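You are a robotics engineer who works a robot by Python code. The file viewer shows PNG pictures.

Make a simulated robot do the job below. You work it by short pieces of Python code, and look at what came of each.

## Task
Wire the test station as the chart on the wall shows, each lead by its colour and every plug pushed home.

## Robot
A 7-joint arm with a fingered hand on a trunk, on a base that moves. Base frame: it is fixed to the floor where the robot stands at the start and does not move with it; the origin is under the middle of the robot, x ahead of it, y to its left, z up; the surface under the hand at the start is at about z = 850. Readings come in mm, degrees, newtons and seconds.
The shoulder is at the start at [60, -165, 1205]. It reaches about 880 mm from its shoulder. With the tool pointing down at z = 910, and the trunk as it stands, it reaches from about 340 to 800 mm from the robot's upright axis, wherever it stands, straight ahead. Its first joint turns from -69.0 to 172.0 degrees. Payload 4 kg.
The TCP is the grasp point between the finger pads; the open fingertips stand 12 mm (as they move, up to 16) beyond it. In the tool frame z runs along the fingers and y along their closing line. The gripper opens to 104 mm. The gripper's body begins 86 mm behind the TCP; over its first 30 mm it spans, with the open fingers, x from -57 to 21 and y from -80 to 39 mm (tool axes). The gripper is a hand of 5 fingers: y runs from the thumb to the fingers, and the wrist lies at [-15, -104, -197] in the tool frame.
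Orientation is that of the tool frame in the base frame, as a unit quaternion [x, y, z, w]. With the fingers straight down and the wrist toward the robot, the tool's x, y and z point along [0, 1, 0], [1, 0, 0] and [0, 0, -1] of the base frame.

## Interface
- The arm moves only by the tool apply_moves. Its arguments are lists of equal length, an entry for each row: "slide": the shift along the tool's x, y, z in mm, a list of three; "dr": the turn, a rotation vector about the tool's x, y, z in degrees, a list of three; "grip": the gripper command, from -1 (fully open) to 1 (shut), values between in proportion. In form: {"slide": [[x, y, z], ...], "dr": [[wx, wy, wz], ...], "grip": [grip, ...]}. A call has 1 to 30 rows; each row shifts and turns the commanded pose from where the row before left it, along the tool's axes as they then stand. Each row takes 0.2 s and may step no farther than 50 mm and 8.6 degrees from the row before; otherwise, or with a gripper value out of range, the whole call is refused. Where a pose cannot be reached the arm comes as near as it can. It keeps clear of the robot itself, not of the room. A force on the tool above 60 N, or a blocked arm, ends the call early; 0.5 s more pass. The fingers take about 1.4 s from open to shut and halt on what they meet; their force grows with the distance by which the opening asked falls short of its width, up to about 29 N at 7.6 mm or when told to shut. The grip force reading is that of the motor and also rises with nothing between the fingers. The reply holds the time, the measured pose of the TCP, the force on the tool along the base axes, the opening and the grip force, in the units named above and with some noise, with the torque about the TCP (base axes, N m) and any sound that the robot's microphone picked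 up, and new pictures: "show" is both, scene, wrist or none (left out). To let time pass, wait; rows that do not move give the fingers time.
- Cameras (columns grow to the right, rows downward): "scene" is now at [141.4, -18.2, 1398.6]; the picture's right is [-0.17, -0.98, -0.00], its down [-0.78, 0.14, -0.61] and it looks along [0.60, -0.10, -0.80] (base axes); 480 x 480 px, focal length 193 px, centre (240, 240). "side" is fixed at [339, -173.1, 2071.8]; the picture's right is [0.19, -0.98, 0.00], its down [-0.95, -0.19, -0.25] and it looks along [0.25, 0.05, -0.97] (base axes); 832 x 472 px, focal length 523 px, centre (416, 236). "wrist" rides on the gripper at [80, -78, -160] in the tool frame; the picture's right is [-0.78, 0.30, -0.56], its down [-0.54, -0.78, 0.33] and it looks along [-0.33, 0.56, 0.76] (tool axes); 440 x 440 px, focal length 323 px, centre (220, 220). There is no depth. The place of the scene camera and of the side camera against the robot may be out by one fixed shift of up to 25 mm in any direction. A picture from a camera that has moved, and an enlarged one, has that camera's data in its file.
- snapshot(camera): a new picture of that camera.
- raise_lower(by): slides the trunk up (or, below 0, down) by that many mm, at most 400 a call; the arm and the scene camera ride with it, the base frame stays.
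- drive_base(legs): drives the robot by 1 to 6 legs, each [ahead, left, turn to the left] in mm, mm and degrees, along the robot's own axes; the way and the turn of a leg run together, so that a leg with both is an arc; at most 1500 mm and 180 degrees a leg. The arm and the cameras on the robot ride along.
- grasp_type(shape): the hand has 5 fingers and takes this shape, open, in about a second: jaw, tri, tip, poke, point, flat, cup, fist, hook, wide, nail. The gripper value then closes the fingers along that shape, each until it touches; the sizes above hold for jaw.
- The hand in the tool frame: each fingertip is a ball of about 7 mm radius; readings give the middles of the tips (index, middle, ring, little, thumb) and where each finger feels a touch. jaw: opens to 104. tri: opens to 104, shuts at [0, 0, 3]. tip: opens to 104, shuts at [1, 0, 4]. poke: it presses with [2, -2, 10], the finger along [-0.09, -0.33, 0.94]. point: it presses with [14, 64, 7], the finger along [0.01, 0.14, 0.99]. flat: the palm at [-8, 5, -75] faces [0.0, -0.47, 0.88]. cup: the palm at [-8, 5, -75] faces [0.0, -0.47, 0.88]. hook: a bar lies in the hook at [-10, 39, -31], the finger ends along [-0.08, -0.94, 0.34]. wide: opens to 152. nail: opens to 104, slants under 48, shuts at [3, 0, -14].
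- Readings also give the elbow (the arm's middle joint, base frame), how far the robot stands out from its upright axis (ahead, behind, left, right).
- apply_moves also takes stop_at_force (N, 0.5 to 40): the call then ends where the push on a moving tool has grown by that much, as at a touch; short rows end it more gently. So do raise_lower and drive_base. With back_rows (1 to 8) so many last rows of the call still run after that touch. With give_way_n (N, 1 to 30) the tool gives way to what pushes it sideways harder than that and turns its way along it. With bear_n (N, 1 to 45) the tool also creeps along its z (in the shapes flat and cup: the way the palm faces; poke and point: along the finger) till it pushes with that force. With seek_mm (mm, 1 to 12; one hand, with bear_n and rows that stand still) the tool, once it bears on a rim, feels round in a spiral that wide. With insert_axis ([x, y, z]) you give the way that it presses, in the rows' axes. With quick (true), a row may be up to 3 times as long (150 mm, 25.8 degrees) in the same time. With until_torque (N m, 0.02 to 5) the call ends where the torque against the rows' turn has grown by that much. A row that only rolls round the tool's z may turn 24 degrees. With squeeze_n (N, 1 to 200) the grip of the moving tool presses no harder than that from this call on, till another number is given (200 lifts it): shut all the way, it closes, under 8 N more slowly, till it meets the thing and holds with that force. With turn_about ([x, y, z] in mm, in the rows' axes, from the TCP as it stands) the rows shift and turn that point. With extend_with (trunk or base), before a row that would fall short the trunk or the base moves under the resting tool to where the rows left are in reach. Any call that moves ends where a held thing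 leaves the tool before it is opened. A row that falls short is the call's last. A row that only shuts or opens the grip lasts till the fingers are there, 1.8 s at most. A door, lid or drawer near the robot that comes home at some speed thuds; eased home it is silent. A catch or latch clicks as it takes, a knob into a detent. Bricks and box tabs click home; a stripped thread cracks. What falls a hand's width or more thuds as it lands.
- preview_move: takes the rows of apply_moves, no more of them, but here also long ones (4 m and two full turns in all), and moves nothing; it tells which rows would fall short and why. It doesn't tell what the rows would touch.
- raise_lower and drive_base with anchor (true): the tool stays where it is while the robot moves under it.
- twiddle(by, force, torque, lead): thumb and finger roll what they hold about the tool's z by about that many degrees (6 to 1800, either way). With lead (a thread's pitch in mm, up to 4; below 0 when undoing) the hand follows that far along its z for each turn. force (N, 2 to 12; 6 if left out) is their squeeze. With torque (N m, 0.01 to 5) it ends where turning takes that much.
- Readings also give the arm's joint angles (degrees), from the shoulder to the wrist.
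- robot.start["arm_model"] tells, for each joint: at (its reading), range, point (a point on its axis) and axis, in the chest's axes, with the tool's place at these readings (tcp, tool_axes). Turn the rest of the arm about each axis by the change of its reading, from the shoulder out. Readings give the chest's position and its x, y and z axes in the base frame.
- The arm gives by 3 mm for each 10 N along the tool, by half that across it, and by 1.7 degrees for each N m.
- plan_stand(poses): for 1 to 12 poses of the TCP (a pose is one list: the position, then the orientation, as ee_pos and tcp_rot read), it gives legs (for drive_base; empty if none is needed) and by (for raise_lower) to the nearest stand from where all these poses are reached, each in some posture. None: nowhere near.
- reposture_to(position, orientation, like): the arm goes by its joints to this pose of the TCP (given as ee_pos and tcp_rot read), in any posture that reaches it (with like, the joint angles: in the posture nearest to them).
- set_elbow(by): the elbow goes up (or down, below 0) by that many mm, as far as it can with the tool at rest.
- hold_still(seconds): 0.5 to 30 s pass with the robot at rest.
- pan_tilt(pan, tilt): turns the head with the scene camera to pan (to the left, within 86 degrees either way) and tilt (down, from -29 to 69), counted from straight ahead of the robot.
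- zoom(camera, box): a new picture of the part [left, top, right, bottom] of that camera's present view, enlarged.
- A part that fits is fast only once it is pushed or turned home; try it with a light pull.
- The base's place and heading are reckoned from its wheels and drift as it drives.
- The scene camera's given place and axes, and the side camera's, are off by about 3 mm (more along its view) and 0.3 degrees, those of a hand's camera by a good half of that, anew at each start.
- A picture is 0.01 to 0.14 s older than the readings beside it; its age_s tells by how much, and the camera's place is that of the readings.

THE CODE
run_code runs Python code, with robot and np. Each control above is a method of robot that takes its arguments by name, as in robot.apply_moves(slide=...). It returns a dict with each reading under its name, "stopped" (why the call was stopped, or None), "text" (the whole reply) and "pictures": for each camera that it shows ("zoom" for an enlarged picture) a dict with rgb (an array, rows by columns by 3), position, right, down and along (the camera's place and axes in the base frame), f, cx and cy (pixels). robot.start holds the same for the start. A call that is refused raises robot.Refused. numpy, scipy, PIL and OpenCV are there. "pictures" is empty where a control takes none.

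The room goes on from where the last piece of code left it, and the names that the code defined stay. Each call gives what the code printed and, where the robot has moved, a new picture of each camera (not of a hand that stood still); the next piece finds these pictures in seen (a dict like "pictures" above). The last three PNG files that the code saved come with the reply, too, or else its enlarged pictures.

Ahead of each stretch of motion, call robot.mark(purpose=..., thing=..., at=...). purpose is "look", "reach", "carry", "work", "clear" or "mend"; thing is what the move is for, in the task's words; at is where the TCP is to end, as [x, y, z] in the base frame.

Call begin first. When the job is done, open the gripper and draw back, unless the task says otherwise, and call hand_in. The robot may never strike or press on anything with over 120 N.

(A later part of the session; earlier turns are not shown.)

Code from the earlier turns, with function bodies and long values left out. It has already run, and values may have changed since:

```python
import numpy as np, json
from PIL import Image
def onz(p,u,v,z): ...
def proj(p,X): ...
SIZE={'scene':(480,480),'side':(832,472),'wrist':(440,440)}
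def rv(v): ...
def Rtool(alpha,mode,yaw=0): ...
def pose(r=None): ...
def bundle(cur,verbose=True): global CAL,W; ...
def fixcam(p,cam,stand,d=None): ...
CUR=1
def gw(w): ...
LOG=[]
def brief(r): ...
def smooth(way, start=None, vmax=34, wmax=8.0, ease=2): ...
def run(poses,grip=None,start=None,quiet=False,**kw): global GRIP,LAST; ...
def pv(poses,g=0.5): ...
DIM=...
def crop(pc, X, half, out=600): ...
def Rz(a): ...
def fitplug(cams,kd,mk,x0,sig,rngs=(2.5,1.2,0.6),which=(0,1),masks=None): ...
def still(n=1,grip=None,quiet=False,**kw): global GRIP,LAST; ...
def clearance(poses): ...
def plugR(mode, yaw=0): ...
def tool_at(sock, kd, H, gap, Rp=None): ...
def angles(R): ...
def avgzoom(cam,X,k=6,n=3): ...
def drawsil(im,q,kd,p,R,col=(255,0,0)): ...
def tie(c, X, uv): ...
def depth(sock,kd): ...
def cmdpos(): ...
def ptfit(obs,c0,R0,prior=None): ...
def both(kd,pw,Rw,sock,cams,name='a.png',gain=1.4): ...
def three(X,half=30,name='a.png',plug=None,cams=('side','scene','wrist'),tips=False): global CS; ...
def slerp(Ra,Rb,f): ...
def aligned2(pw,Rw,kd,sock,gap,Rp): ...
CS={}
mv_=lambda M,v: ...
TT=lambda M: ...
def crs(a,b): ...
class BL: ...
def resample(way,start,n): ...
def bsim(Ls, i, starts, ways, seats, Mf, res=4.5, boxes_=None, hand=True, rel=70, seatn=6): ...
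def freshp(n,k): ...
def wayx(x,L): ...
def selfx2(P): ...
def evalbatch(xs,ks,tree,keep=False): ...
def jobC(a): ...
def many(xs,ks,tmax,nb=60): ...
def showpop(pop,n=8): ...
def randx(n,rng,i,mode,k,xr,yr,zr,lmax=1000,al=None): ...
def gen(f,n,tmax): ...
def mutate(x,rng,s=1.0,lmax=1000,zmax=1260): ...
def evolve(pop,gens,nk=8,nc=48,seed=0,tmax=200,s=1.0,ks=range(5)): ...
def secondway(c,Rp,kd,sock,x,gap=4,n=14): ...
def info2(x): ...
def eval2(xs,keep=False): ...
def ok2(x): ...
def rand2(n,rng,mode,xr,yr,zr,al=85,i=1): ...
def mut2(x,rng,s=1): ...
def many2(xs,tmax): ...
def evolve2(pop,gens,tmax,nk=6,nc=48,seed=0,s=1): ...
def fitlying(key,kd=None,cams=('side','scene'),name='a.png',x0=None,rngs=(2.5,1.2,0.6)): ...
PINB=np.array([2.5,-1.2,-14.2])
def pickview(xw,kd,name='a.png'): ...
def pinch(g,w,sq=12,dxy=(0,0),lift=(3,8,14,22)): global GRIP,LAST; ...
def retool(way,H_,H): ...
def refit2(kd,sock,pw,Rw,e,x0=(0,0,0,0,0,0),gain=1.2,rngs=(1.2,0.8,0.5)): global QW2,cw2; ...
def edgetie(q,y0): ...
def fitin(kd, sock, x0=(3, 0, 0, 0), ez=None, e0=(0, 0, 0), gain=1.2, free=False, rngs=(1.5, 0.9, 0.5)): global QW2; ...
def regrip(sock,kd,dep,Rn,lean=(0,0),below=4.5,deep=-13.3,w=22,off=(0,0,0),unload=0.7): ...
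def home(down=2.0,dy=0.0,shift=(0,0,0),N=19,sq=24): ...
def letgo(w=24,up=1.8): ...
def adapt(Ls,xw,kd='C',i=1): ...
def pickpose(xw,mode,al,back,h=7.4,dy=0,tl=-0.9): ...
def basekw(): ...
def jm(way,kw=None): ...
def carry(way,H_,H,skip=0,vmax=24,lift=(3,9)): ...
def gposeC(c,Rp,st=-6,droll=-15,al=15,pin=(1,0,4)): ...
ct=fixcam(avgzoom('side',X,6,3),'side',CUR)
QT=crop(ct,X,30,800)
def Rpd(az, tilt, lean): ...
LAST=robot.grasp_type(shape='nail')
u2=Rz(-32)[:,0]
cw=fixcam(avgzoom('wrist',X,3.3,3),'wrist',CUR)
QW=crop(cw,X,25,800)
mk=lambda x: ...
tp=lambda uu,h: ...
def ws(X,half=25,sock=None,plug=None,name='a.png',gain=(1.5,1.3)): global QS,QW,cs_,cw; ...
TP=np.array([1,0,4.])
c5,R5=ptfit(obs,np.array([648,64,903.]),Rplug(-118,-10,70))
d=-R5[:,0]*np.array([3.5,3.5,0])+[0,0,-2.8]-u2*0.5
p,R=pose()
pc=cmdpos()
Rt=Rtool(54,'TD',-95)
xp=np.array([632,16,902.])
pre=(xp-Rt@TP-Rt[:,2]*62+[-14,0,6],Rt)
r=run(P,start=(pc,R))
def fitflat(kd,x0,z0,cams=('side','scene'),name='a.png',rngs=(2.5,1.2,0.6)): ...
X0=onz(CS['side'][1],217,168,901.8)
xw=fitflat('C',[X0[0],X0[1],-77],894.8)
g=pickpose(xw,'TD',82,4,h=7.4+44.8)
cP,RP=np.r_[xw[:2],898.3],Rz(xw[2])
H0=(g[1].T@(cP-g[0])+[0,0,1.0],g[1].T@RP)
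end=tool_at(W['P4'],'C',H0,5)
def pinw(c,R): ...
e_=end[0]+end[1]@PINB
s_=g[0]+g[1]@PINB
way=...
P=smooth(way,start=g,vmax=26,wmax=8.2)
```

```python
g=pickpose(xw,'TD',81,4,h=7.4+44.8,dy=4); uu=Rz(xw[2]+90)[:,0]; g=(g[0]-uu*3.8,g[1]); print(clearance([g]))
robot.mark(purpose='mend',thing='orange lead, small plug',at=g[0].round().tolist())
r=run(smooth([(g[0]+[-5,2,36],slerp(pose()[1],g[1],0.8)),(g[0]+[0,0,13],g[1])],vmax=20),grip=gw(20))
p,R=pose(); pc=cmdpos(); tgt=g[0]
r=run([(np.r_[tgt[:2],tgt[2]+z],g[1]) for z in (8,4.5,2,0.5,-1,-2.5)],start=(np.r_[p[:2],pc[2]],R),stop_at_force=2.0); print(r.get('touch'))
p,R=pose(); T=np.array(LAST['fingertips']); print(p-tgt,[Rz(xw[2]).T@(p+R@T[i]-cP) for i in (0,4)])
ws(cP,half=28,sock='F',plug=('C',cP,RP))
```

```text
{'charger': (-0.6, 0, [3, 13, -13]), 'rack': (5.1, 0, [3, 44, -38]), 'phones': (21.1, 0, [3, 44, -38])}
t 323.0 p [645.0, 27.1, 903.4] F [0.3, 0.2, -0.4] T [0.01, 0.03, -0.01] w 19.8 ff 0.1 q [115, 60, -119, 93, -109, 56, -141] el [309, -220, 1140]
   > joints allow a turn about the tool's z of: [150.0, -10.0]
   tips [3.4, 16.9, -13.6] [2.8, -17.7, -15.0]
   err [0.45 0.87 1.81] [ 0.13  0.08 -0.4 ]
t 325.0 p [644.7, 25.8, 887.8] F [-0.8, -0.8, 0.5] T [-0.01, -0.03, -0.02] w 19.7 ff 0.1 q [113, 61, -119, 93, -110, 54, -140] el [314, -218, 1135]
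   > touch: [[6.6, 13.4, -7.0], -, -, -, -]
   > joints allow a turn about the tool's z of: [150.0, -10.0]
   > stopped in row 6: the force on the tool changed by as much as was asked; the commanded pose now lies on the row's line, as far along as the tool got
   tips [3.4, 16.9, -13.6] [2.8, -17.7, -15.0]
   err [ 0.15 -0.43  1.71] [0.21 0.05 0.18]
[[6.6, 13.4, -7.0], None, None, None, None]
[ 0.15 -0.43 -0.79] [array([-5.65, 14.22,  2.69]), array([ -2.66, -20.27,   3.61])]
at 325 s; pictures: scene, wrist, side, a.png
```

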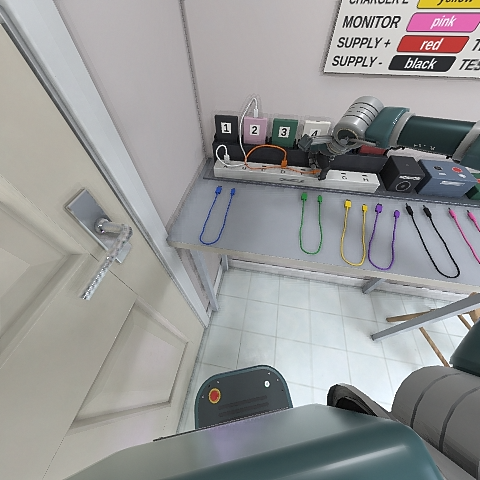

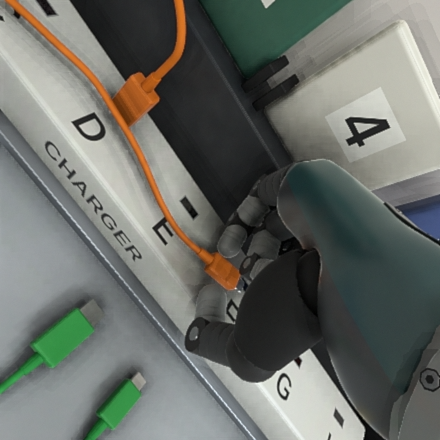

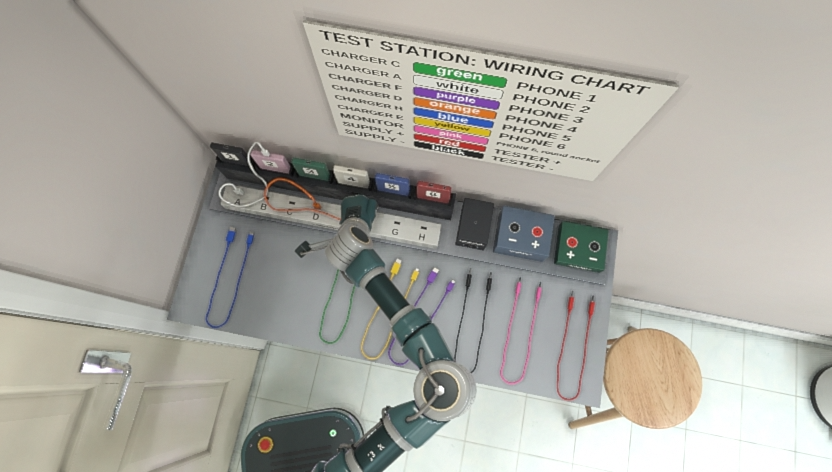

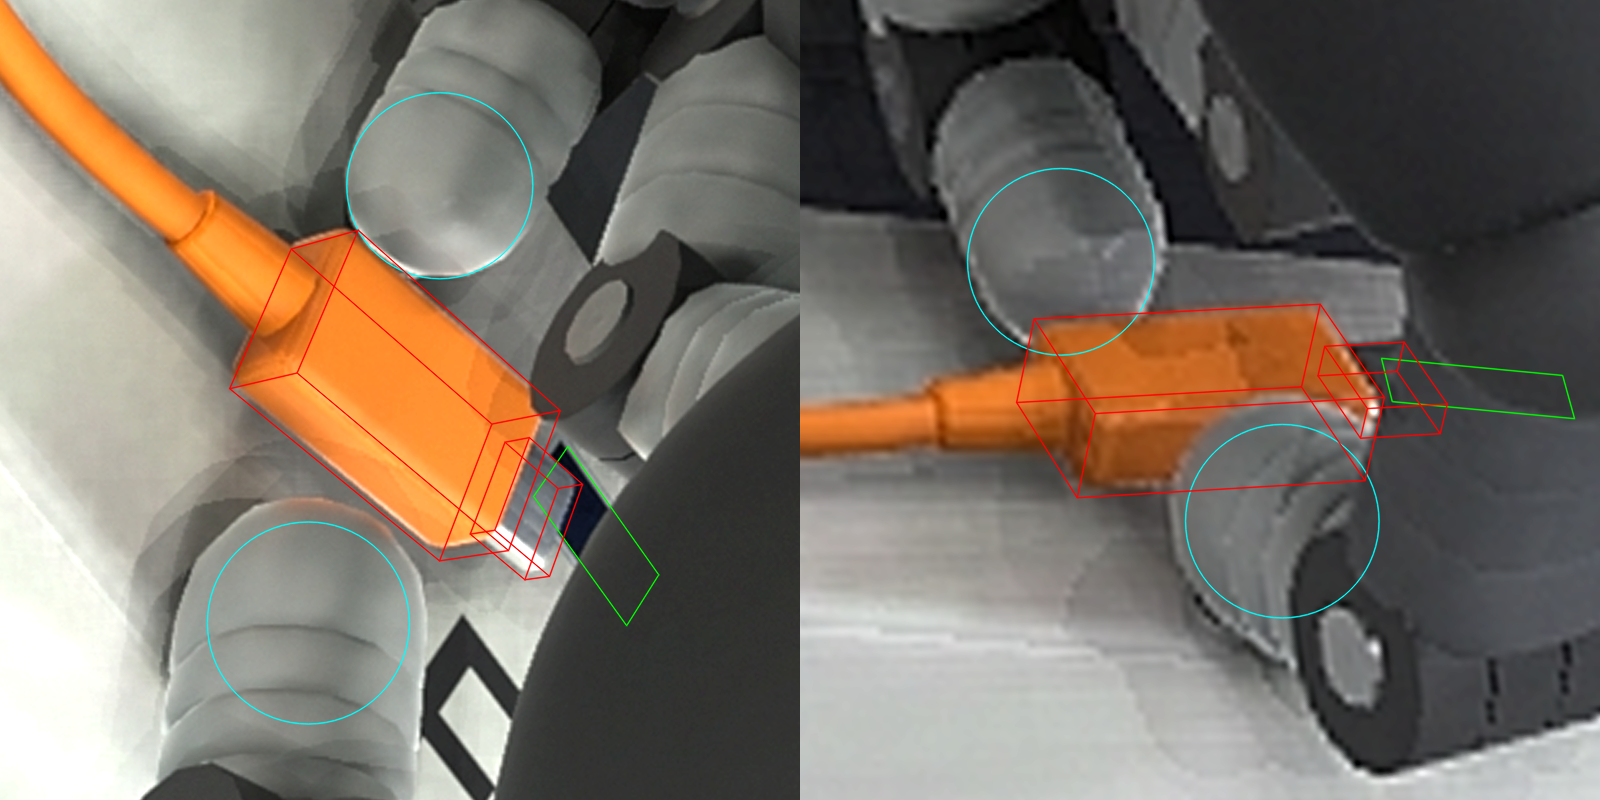

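```python
def zoomfast(cam,X,k):
    if cam=='wrist':
        p,R=pose(); c=dict(position=p+R@[80,-78,-160.],right=R@[-0.78,0.30,-0.56],down=R@[-0.54,-0.78,0.33],along=R@[-0.33,0.56,0.76],f=323,cx=220,cy=220)
    else: c=fixcam(seen[cam],cam,CUR)
    u,v=proj(c,X); Wd,Hh=SIZE[cam]; tw,th=Wd/k,Hh/k; l=float(np.clip(u-tw/2,0,Wd-tw)); t=float(np.clip(v-th/2,0,Hh-th))
    return fixcam(robot.zoom(camera=cam,box=[l,t,l+tw,t+th])['pictures']['zoom'],cam,CUR)
def views1(X,half=28):
    global QT,QW,ct,cw
    ct=zoomfast('side',X,6); cw=zoomfast('wrist',X,3.0); QT=crop(ct,X,half,800); QW=crop(cw,X,half,800)
p,R=pose(); s=(R.T@(RP[:,0]*1.5+uu*1.2)).tolist()
r=robot.apply_moves(slide=[s,[0,0,0],[0,0,0]],dr=[[0,0,0]]*3,grip=[gw(20),gw(20),1],bear_n=3,insert_axis=(R.T@[0,0,-1.0]).tolist(),squeeze_n=12); LAST=r; LOG.append(r); GRIP=1.0; brief(r)
if not r['stopped'] and r['gripper_width']>7:
    p,R=pose(); pc=cmdpos(); T=np.array(r['fingertips']); pin=(T[0]+T[4])/2; cl=T[0]-T[4]; cl=R@cl; az=np.degrees(np.arctan2(cl[1],cl[0]))
    Rp0=Rz(az-90); c0=p+R@pin+Rp0[:,0]*2.7; c0[2]=898.3; H=(R.T@(c0-p)+[0,0,1.2],R.T@Rp0); print(H)
    end=tool_at(W['P4'],'C',H,5); e_=end[0]+end[1]@PINB; s_=pc+R@PINB
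    robot.mark(purpose='carry',thing='orange lead, small plug to Phone 4',at=end[0].round().tolist())
    way=[pinw(s_+[-1,0,12],R),pinw(s_+[2,4,55],slerp(R,end[1],0.25)),pinw([672,42,1015],slerp(R,end[1],0.65)),pinw(e_+[-16,0,4],slerp(R,end[1],0.95)),end]
    P=[(pc+[0,0,3],R)]+smooth(way,start=(pc+[0,0,3],R),vmax=28,wmax=8.3); r=run(P,start=(pc,R))
    views1(W['P4']+[0,0,18]); p,R=pose(); pw,Rw=p+R@H[0],R@H[1]; both('C',pw,Rw,'P4',[QT,QW],gain=1.1)
```

```text
t 326.7 p [645.6, 22.8, 888.7] F [-0.7, 0.4, 2.4] T [0.04, -0.05, 0.07] w 10.0 ff 11.8 q [113, 61, -119, 93, -110, 54, -140] el [313, -223, 1132]
   > mean force: [0.56, 0.0, 2.45]
   > touch: [[1.9, 6.6, -9.3], -, -, -, [0.8, -8.5, -11.0]]
   > joints allow a turn about the tool's z of: [150.0, -10.0]
   tips [4.5, 9.4, -14.3] [3.3, -12.3, -16.7]
(array([ 2.01, -1.42, -8.84]), array([[-0.99,  0.04, -0.15],
       [ 0.04,  1.  ,  0.01],
       [ 0.15,  0.01, -0.99]]))
t 331.3 p [725.2, 53.3, 1034.8] F [0.8, 0.6, -0.4] T [-0.01, -0.01, 0.0] w 7.3 ff 5.7 q [108, 39, -120, 88, -154, 98, 16] el [371, -102, 1151]
   > touch: [[0.9, 3.9, -8.4], -, -, -, [2.0, -8.5, -10.2]]
   > joints allow a turn about the tool's z of: [290.0, -30.0]
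   tips [3.5, 9.0, -14.3] [4.0, -14.2, -13.8]
   err [-2.36  0.7  -0.09] [-0.6  -0.11  0.08]
at 332 s; pictures: scene, wrist, side, a.png
```

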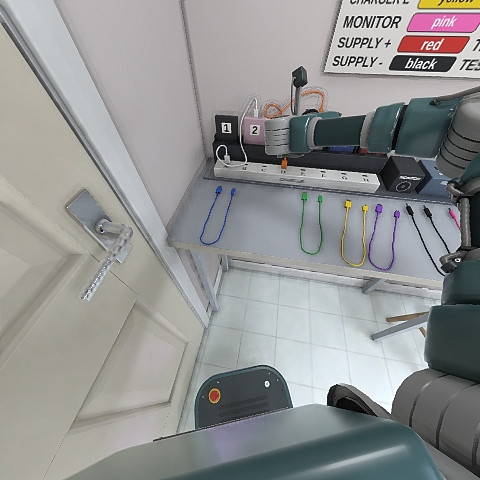

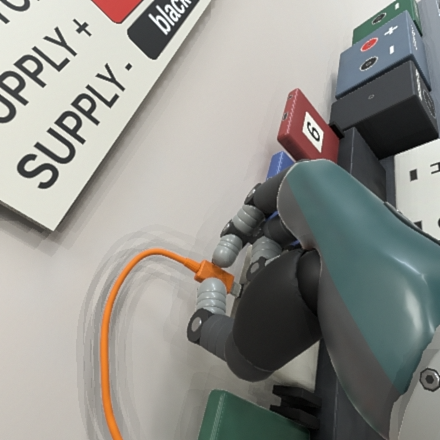

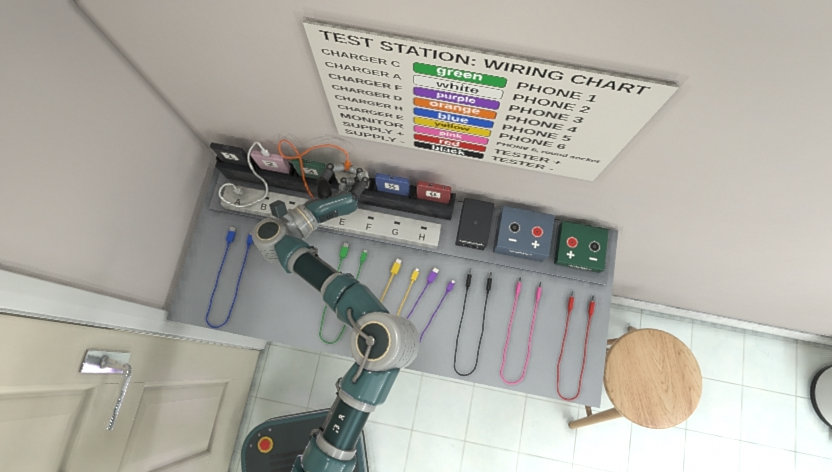

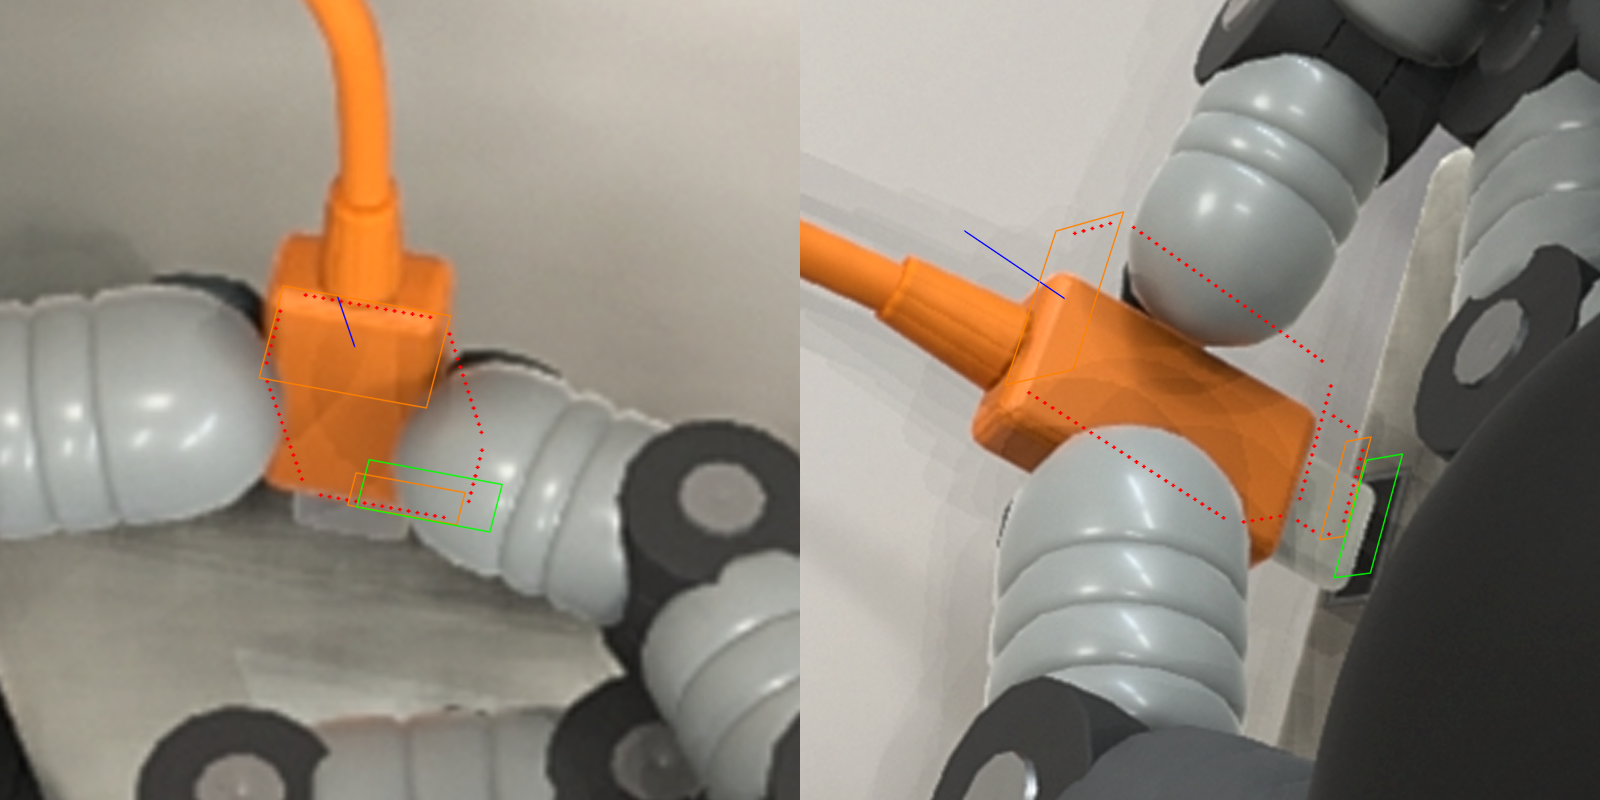

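```python
QW2,e=tie(QW,W['P4']+[-2.3,-5.35,0],np.array([601,466.])); print(e); cw2=dict(cw); cw2['position']=np.array(cw['position'])+e
obs=[(QT,(-10.6,5.6,3.1),(438,320),4),(QT,(-10.6,-5.6,3.1),(272,292),4),(QT,(-10.6,5.6,-3.1),(451,262),4),(QT,(-10.6,-5.6,-3.1),(288,237),4),(QT,(10.6,-5.6,3.1),(268,485),5),(QT,(17.2,-3.8,1.0),(296,523),4),(QT,(17.2,3.8,1.0),(405,538),4),(QT,(-20,0,0),(365,190),5),
(QW2,(-10.6,5.6,3.1),(270,275),4),(QW2,(-10.6,-5.6,3.1),(216,412),5),(QW2,(-10.6,-5.6,-3.1),(177,432),4),(QW2,(10.6,5.6,3.1),(513,415),4),(QW2,(10.6,-5.6,3.1),(468,560),4),(QW2,(17.2,3.7,0.9),(572,487),4),(QW2,(17.2,-3.7,0.9),(545,585),4),(QW2,(-20,0,0),(92,288),5)]
pw,Rw=ptfit(obs,pw,Rw)
pw,Rw=refit2('C','P4',pw,Rw,e)
```

```text
[-0.56 -1.3   0.26]
fit [ 2.58  1.87 -0.68  4.96 16.8   3.09] res [-1.3  1.7  0.6  1.9 -0.1 -1.1  1.1 -1.6  0.3  0.1  0.7  0.1 -0.2  0.9  0.1  0.9 -2.3 -0.3 -1.8 -0.6 -1.9  1.7  1.   1.2  1.1 -1.2 -0.4  2.  -0.6 -0.3  0.7
  0.3]
x [-0.4   0.05  0.34 -1.42  0.11 -3.26] fit 0.91 tip-sock [-5.12  3.66  5.29] tilt [ 3.44 16.69 -0.19] in tool [ 1.93 -3.35 -6.65]
at 332 s; pictures: a.png
```

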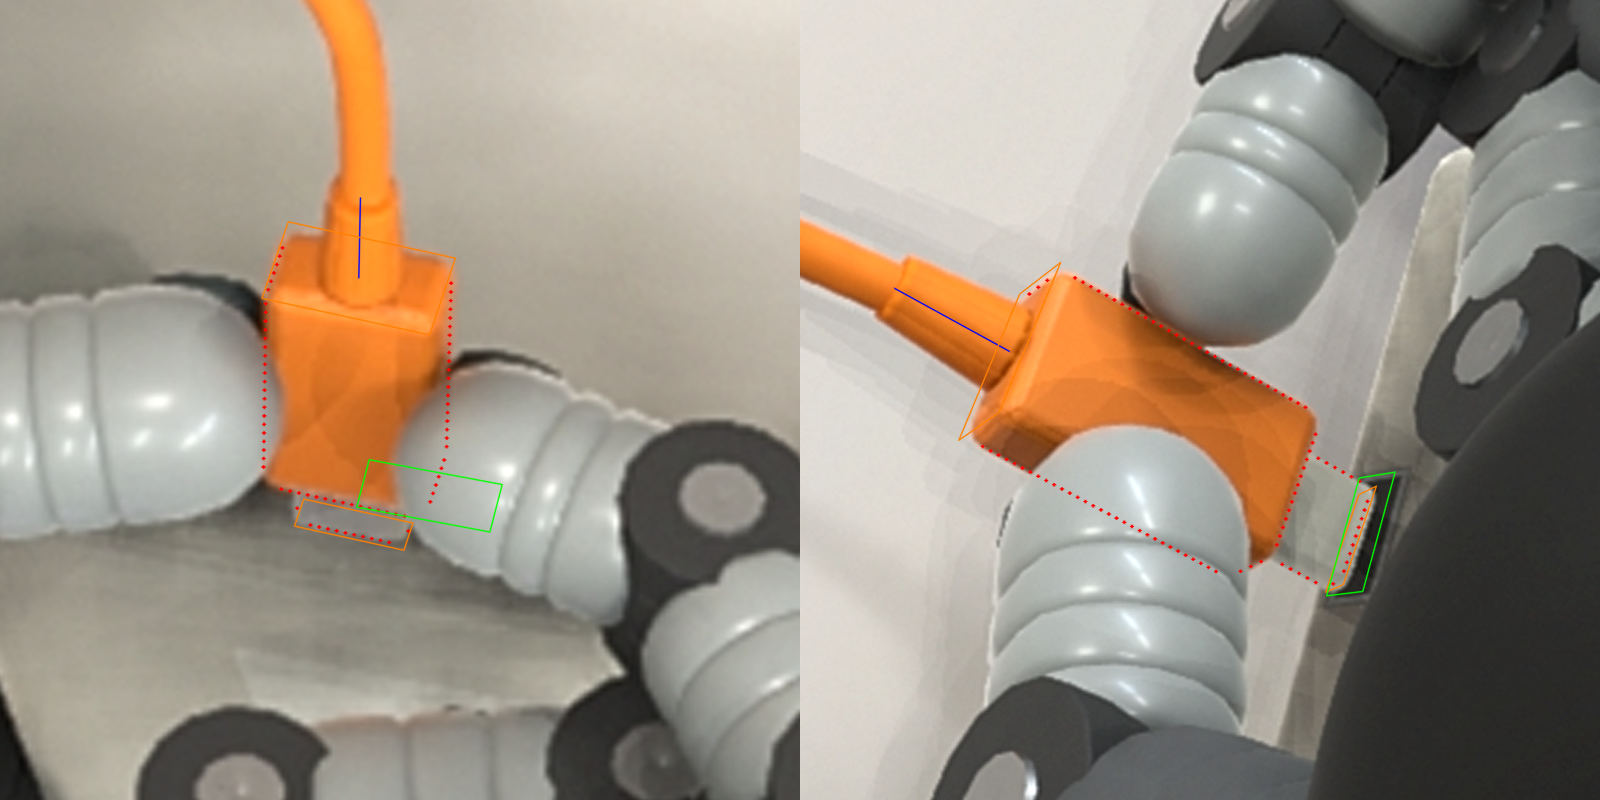

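```python
Rp=rv([0,np.radians(10),0])@plugR('')
tg,H=aligned2(pw,Rw,'C',W['P4']+[0.1,0,0],1.8,Rp); print(angles(tg[1]),clearance([tg]),jm([tg]))
p,R=pose(); pc=cmdpos(); print('cmd-meas',pc-p)
r=run([(0.5*(pc+tg[0])+[0,0,0.8],slerp(R,tg[1],0.55)),tg],start=(pc,R))
views1(W['P4']+[0,0,16]); p,R=pose(); pw,Rw=p+R@H[0],R@H[1]
pw,Rw=refit2('C','P4',pw,Rw,e,rngs=(1.5,0.9,0.5))
```

```text
(np.float64(1.8881119193854299), np.float64(88.22530988963295), np.float64(-0.35063718908321295)) {'phones': (5.2, 0, [-12, 32, -28])} [11.]
cmd-meas [ 1.47 -0.31  0.11]
t 332.4 p [728.5, 50.7, 1032.6] F [-0.2, 1.0, 0.4] T [-0.06, -0.01, 0.0] w 6.9 ff 5.4 q [106, 38, -123, 87, -161, 99, 20] el [376, -98, 1139]
   > touch: [[0.2, 3.5, -8.6], -, -, -, [1.5, -8.8, -10.1]]
   > joints allow a turn about the tool's z of: [310.0, -20.0]
   tips [3.5, 9.0, -14.3] [4.0, -14.2, -13.8]
   err [-0.3   0.13 -0.16] [ 0.39 -0.27  0.08]
x [-0.83 -0.44  0.15 -0.37  0.84  1.81] fit 0.95 tip-sock [-1.21 -0.43  1.82] tilt [-0.13 10.57  1.88] in tool [ 2.05 -2.91 -7.48]
at 332 s; pictures: scene, wrist, side, a.png
```

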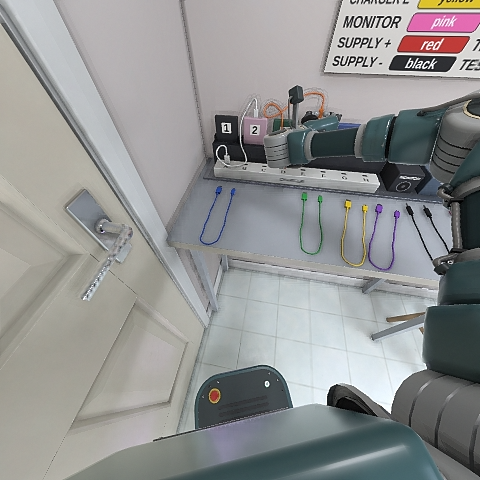

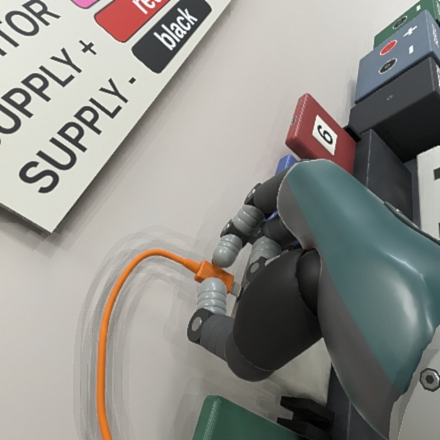

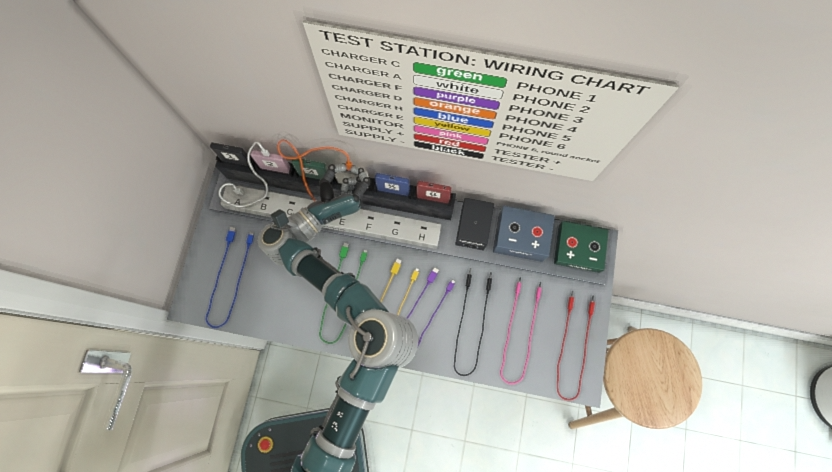

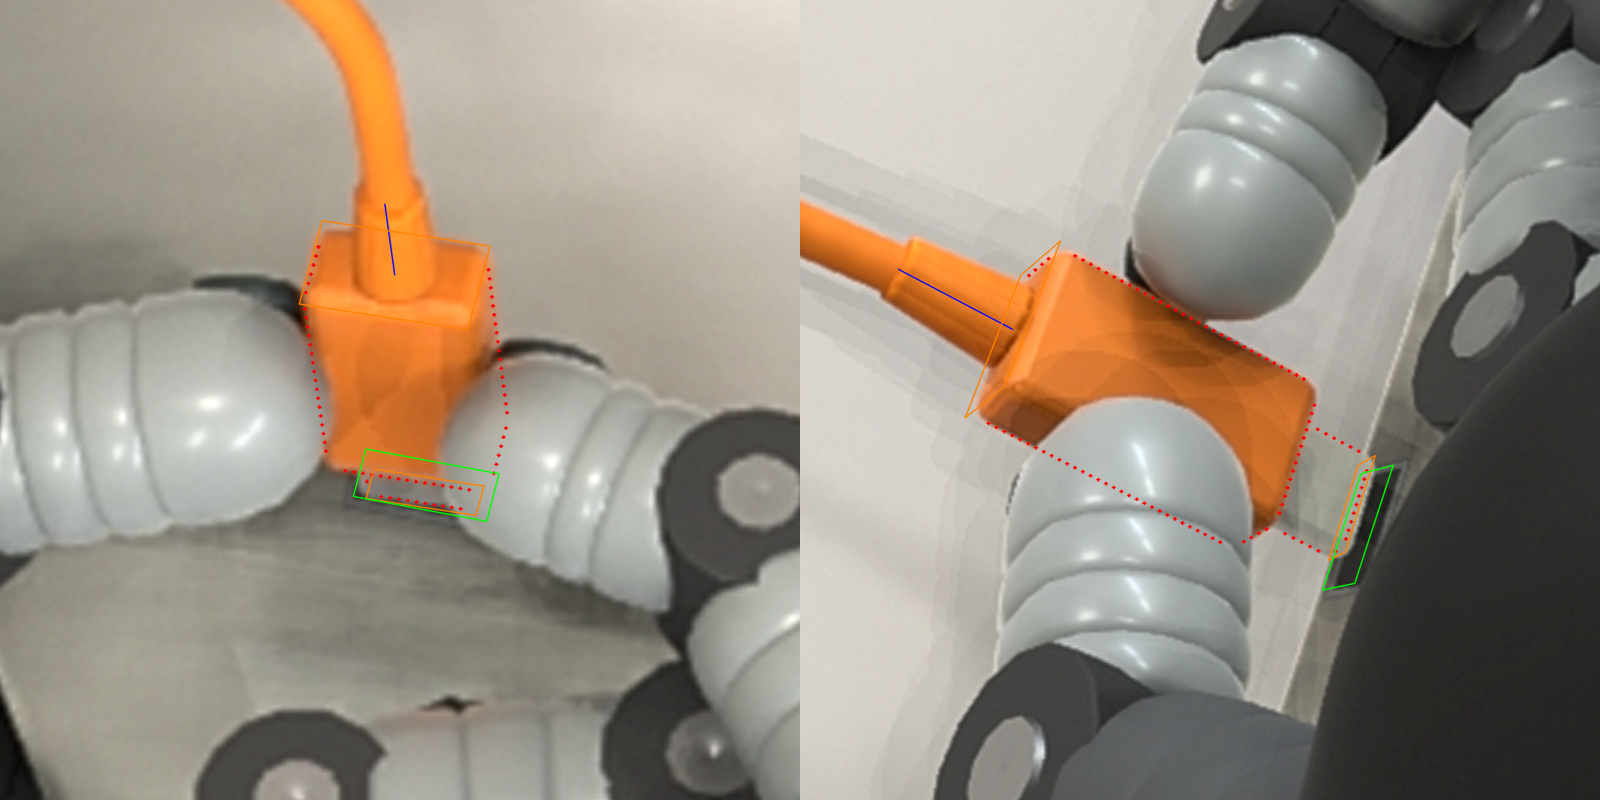

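```python
QW2,e=tie(QW,W['P4']+[-2.3,-5.35,0],np.array([608,459.])); print(e)
pw,Rw=refit2('C','P4',pw,Rw,e,rngs=(0.9,0.5))
p,R=pose(); pc=cmdpos(); H=(R.T@(pw-p),R.T@Rw); d0=depth('P4','C'); print(d0)
d=np.array([0.1-d0[0],-d0[1],0]); 
r=run([(pc+d+[0,0,-0.5],R)],start=(pc,R),quiet=True); print(depth('P4','C'))
pc=pc+d+[0,0,-0.5]
r=run([(pc+[-0.15*h,0,-h],R) for h in (0.8,1.6,2.4,3.2,4.0)],start=(pc,R),stop_at_force=1.5); print(depth('P4','C'))
views1(W['P4']+[0,0,14]); p,R=pose(); pw,Rw=p+R@H[0],R@H[1]
pw,Rw=refit2('C','P4',pw,Rw,e,rngs=(1.5,0.9,0.5))
```

```text
[-0.15 -1.12  0.74]
x [0.28 0.21 0.57 1.72 2.33 2.14] fit 0.96 tip-sock [-1.63  0.16  2.54] tilt [ 1.42 12.87  4.18] in tool [ 2.64 -3.11 -7.22]
[-1.63  0.16  2.54]
[0.57 1.06 1.84]
t 334.7 p [731.7, 52.4, 1030.3] F [0.0, 0.9, -0.1] T [-0.01, 0.0, 0.01] w 6.8 ff 4.9 q [106, 38, -123, 86, -161, 99, 20] el [374, -99, 1136]
   > touch: [[-0.3, 4.5, -8.3], -, -, -, [0.1, -8.1, -7.6]]
   > joints allow a turn about the tool's z of: [310.0, -20.0]
   > stopped in row 5: the force on the tool changed by as much as was asked; the commanded pose now lies on the row's line, as far along as the tool got
   tips [3.5, 9.0, -14.3] [2.9, -14.2, -15.5]
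   err [1.71 1.7  2.01] [-0.08  0.    0.08]
[1.57 1.83 0.23]
x [ 0.09 -1.5   0.18 -0.46 -2.57 -3.29] fit 0.92 tip-sock [2.43 0.39 0.26] tilt [ 1.15 10.28  0.95] in tool [ 2.78 -1.61 -7.13]
at 335 s; pictures: scene, wrist, side, a.png
```

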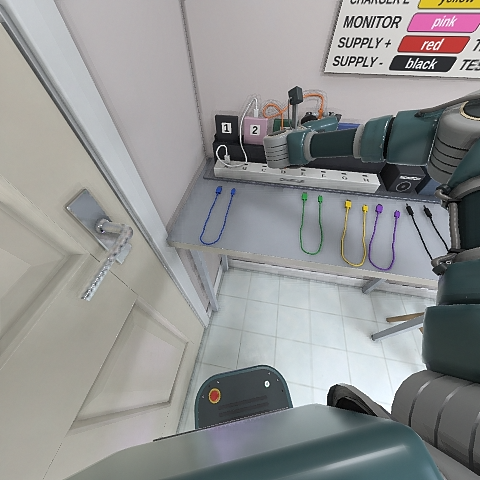

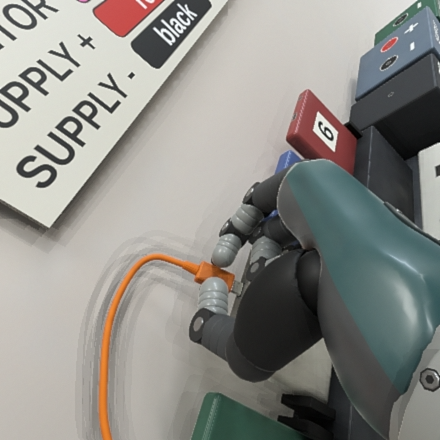

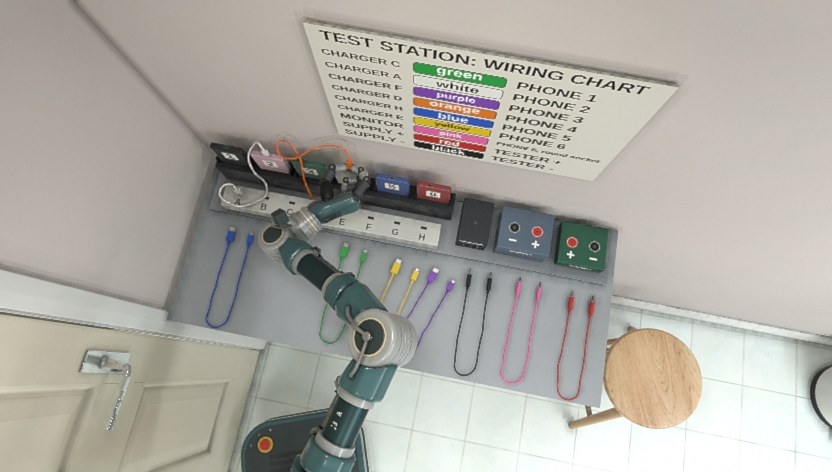

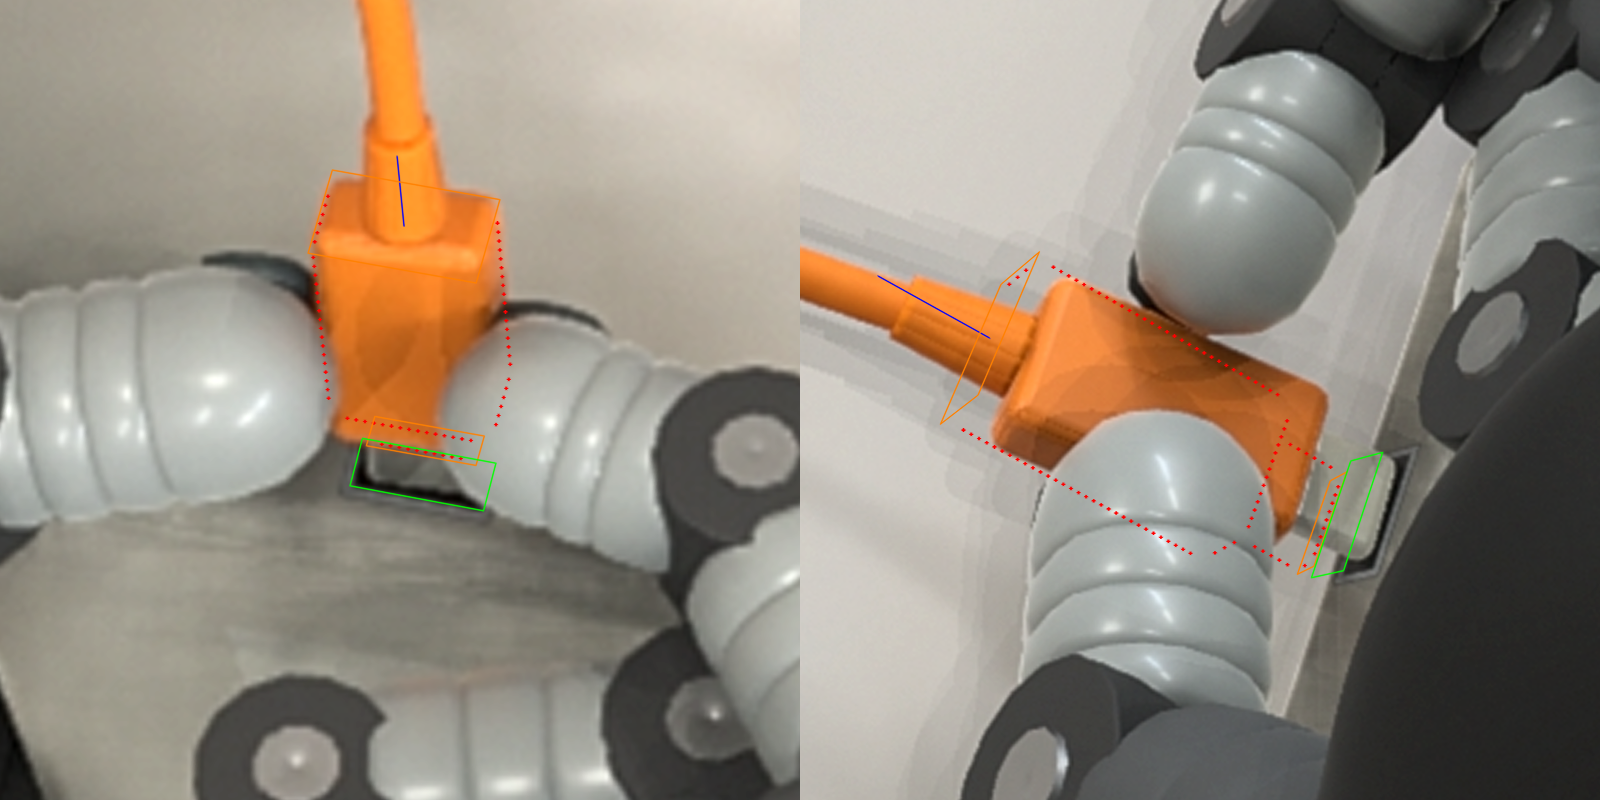

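```python
QW2,e=tie(QW,W['P4']+[-2.3,-5.35,0],np.array([617,449.])); print(e)
obs=[(QT,(-10.6,5.6,3.1),(478,262),4),(QT,(-10.6,-5.6,3.1),(318,240),4),(QT,(-10.6,5.6,-3.1),(498,205),4),(QT,(-10.6,-5.6,-3.1),(333,182),4),(QT,(10.6,-5.6,3.1),(334,436),5),(QT,(17.2,-3.8,1.0),(368,478),5),(QT,(-20,0,0),(398,130),5),
(QW2,(-10.6,5.6,3.1),(262,282),4),(QW2,(-10.6,-5.6,-3.1),(196,437),4),(QW2,(10.6,5.6,3.1),(524,395),4),(QW2,(10.6,-5.6,3.1),(487,535),5),(QW2,(17.2,3.7,0.9),(592,462),4),(QW2,(17.2,-3.7,0.9),(565,556),4),(QW2,(-20,0,0),(105,305),5)]
pw,Rw=ptfit(obs,pw,Rw)
pw,Rw=refit2('C','P4',pw,Rw,e,rngs=(0.9,0.5)); print(cmdpos()-pose()[0])
```

```text
[ 1.14 -0.73  2.32]
fit [-0.22 -0.05 -0.66 -1.4   7.63  1.86] res [-0.7  0.5 -0.1  0.5 -0.9 -2.   1.1 -1.7 -0.   0.2  0.4 -0.1  0.3  0.2  0.1 -1.8 -2.1  0.9  1.6  0.4  0.3 -0.8  0.3  1.1  0.5 -0.3 -0.5 -0.4]
x [-0.05  0.02  0.12 -1.17  1.27 -2.02] fit 0.94 tip-sock [-0.43 -0.33  0.4 ] tilt [-1.16 19.24  0.42] in tool [ 2.24 -1.58 -7.39]
[-1.69 -1.86 -0.09]
at 335 s; pictures: scene, wrist, side, a.png
```

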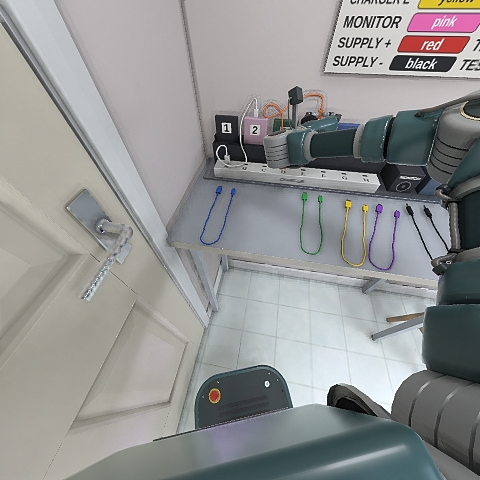

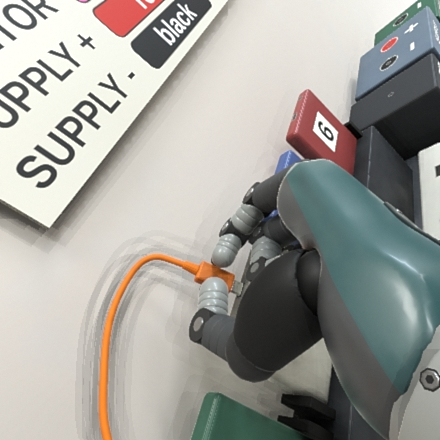

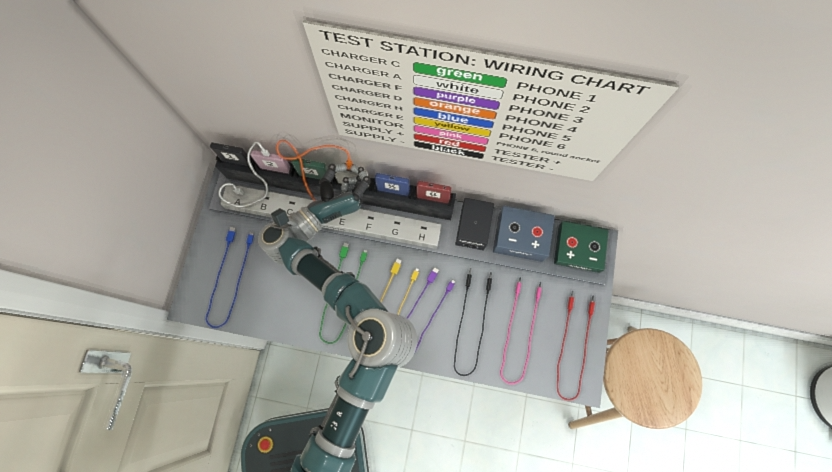

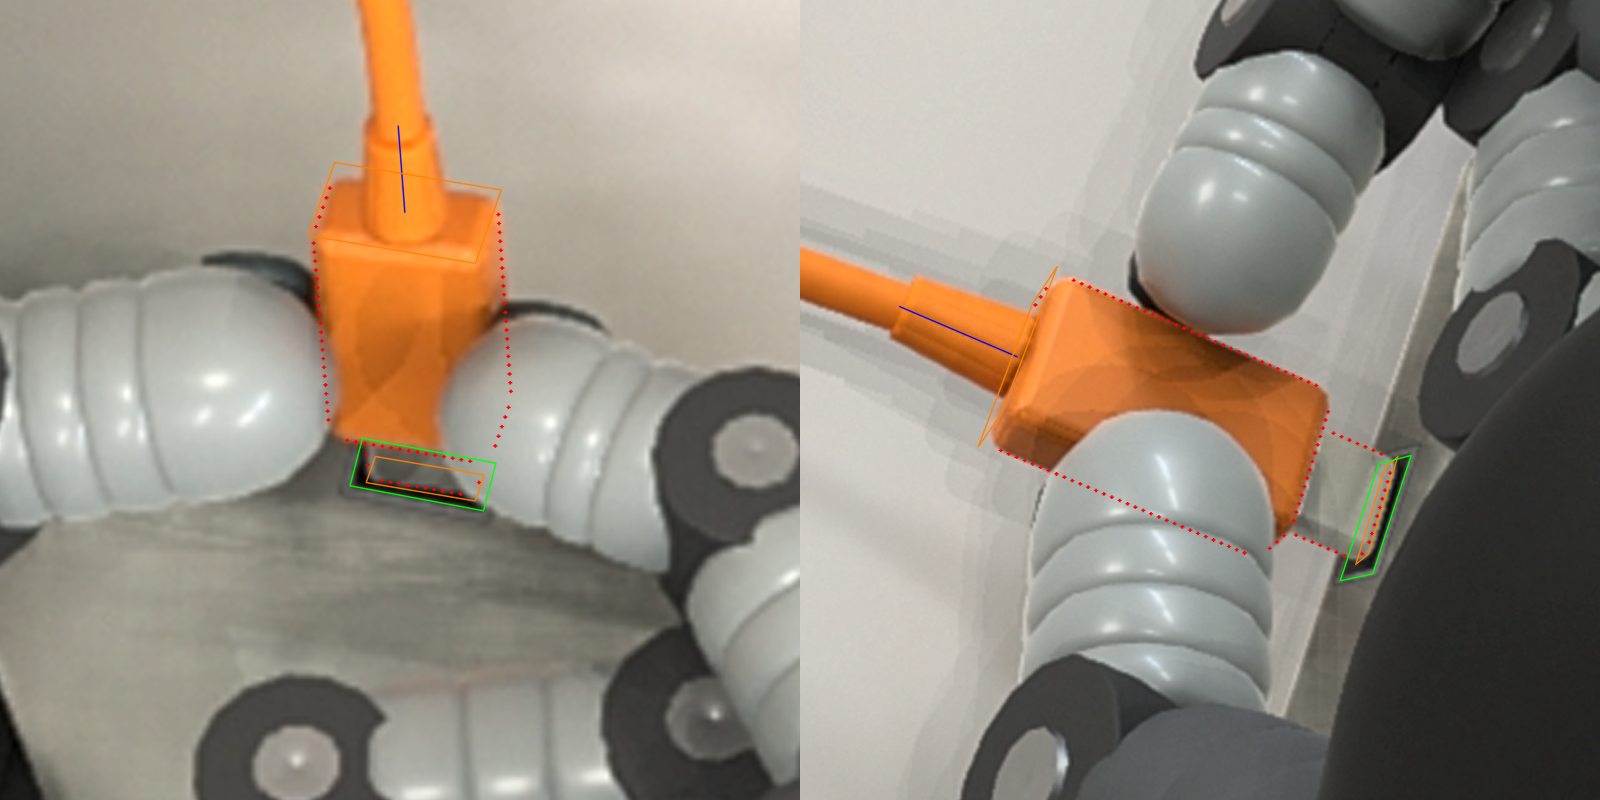

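```python
robot.mark(purpose='work',thing='orange lead, small plug into Phone 4',at=(pose()[0]+[-5,0,-3]).round().tolist())
def bearmove(ds,N,drs=None,about=None,tail=1):
    global LAST
    p,R=pose(); n=len(ds); S=[(R.T@np.array(d,float)).tolist() for d in ds]+[[0,0,0]]*tail; D=([[0,0,0]]*n if drs is None else [(R.T@np.array(v,float)).tolist() for v in drs])+[[0,0,0]]*tail
    kw={} if about is None else dict(turn_about=list(map(float,about)))
    r=robot.apply_moves(slide=S,dr=D,grip=[GRIP]*len(S),bear_n=N,insert_axis=(R.T@[0,0,-1.0]).tolist(),**kw); LAST=r; LOG.append(r); brief(r); return r
r=bearmove([[-0.6,0.3,0],[-1.0,0.2,0],[-1.0,0,0],[-0.9,0,0]],2,drs=[[0,0.8,0]]*4,about=(3,-2,-8))
def fitnow(kd,sock,uv=None,pt=(-2.3,-5.35,0),x0=(0,0,0,0,0,0),rngs=(1.5,0.9,0.5)):
    global pw,Rw,e
    if uv is not None: e=tie(QW,W[sock]+np.array(pt),np.array(uv,float))[1]; print('tie',e)
    pw,Rw=refit2(kd,sock,pw,Rw,e,x0=x0,rngs=rngs)
views1(W['P4']+[0,0,14])
Rw=rv([0,np.radians(5),0])@plugR(''); pw=W['P4']+[0,0,-1]-Rw[:,0]*17.2; fitnow('C','P4')
```

```text
t 336.1 p [727.2, 52.7, 1028.8] F [0.0, 0.6, 1.8] T [0.01, 0.02, -0.01] w 6.7 ff 5.7 q [106, 38, -123, 88, -159, 99, 18] el [372, -102, 1141]
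   > touch: [[-0.4, 3.8, -7.6], -, -, -, [0.1, -8.1, -7.6]]
   > joints allow a turn about the tool's z of: [300.0, -30.0]
   tips [3.5, 9.0, -14.3] [3.1, -13.0, -14.4]
x [ 1.66  0.52 -1.7  -3.41  3.42  0.1 ] fit 0.86 tip-sock [ 0.64 -0.5  -2.55] tilt [-3.41  8.42 -0.04] in tool [ 1.31 -1.79 -5.03]
at 336 s; pictures: scene, wrist, side, a.png
```

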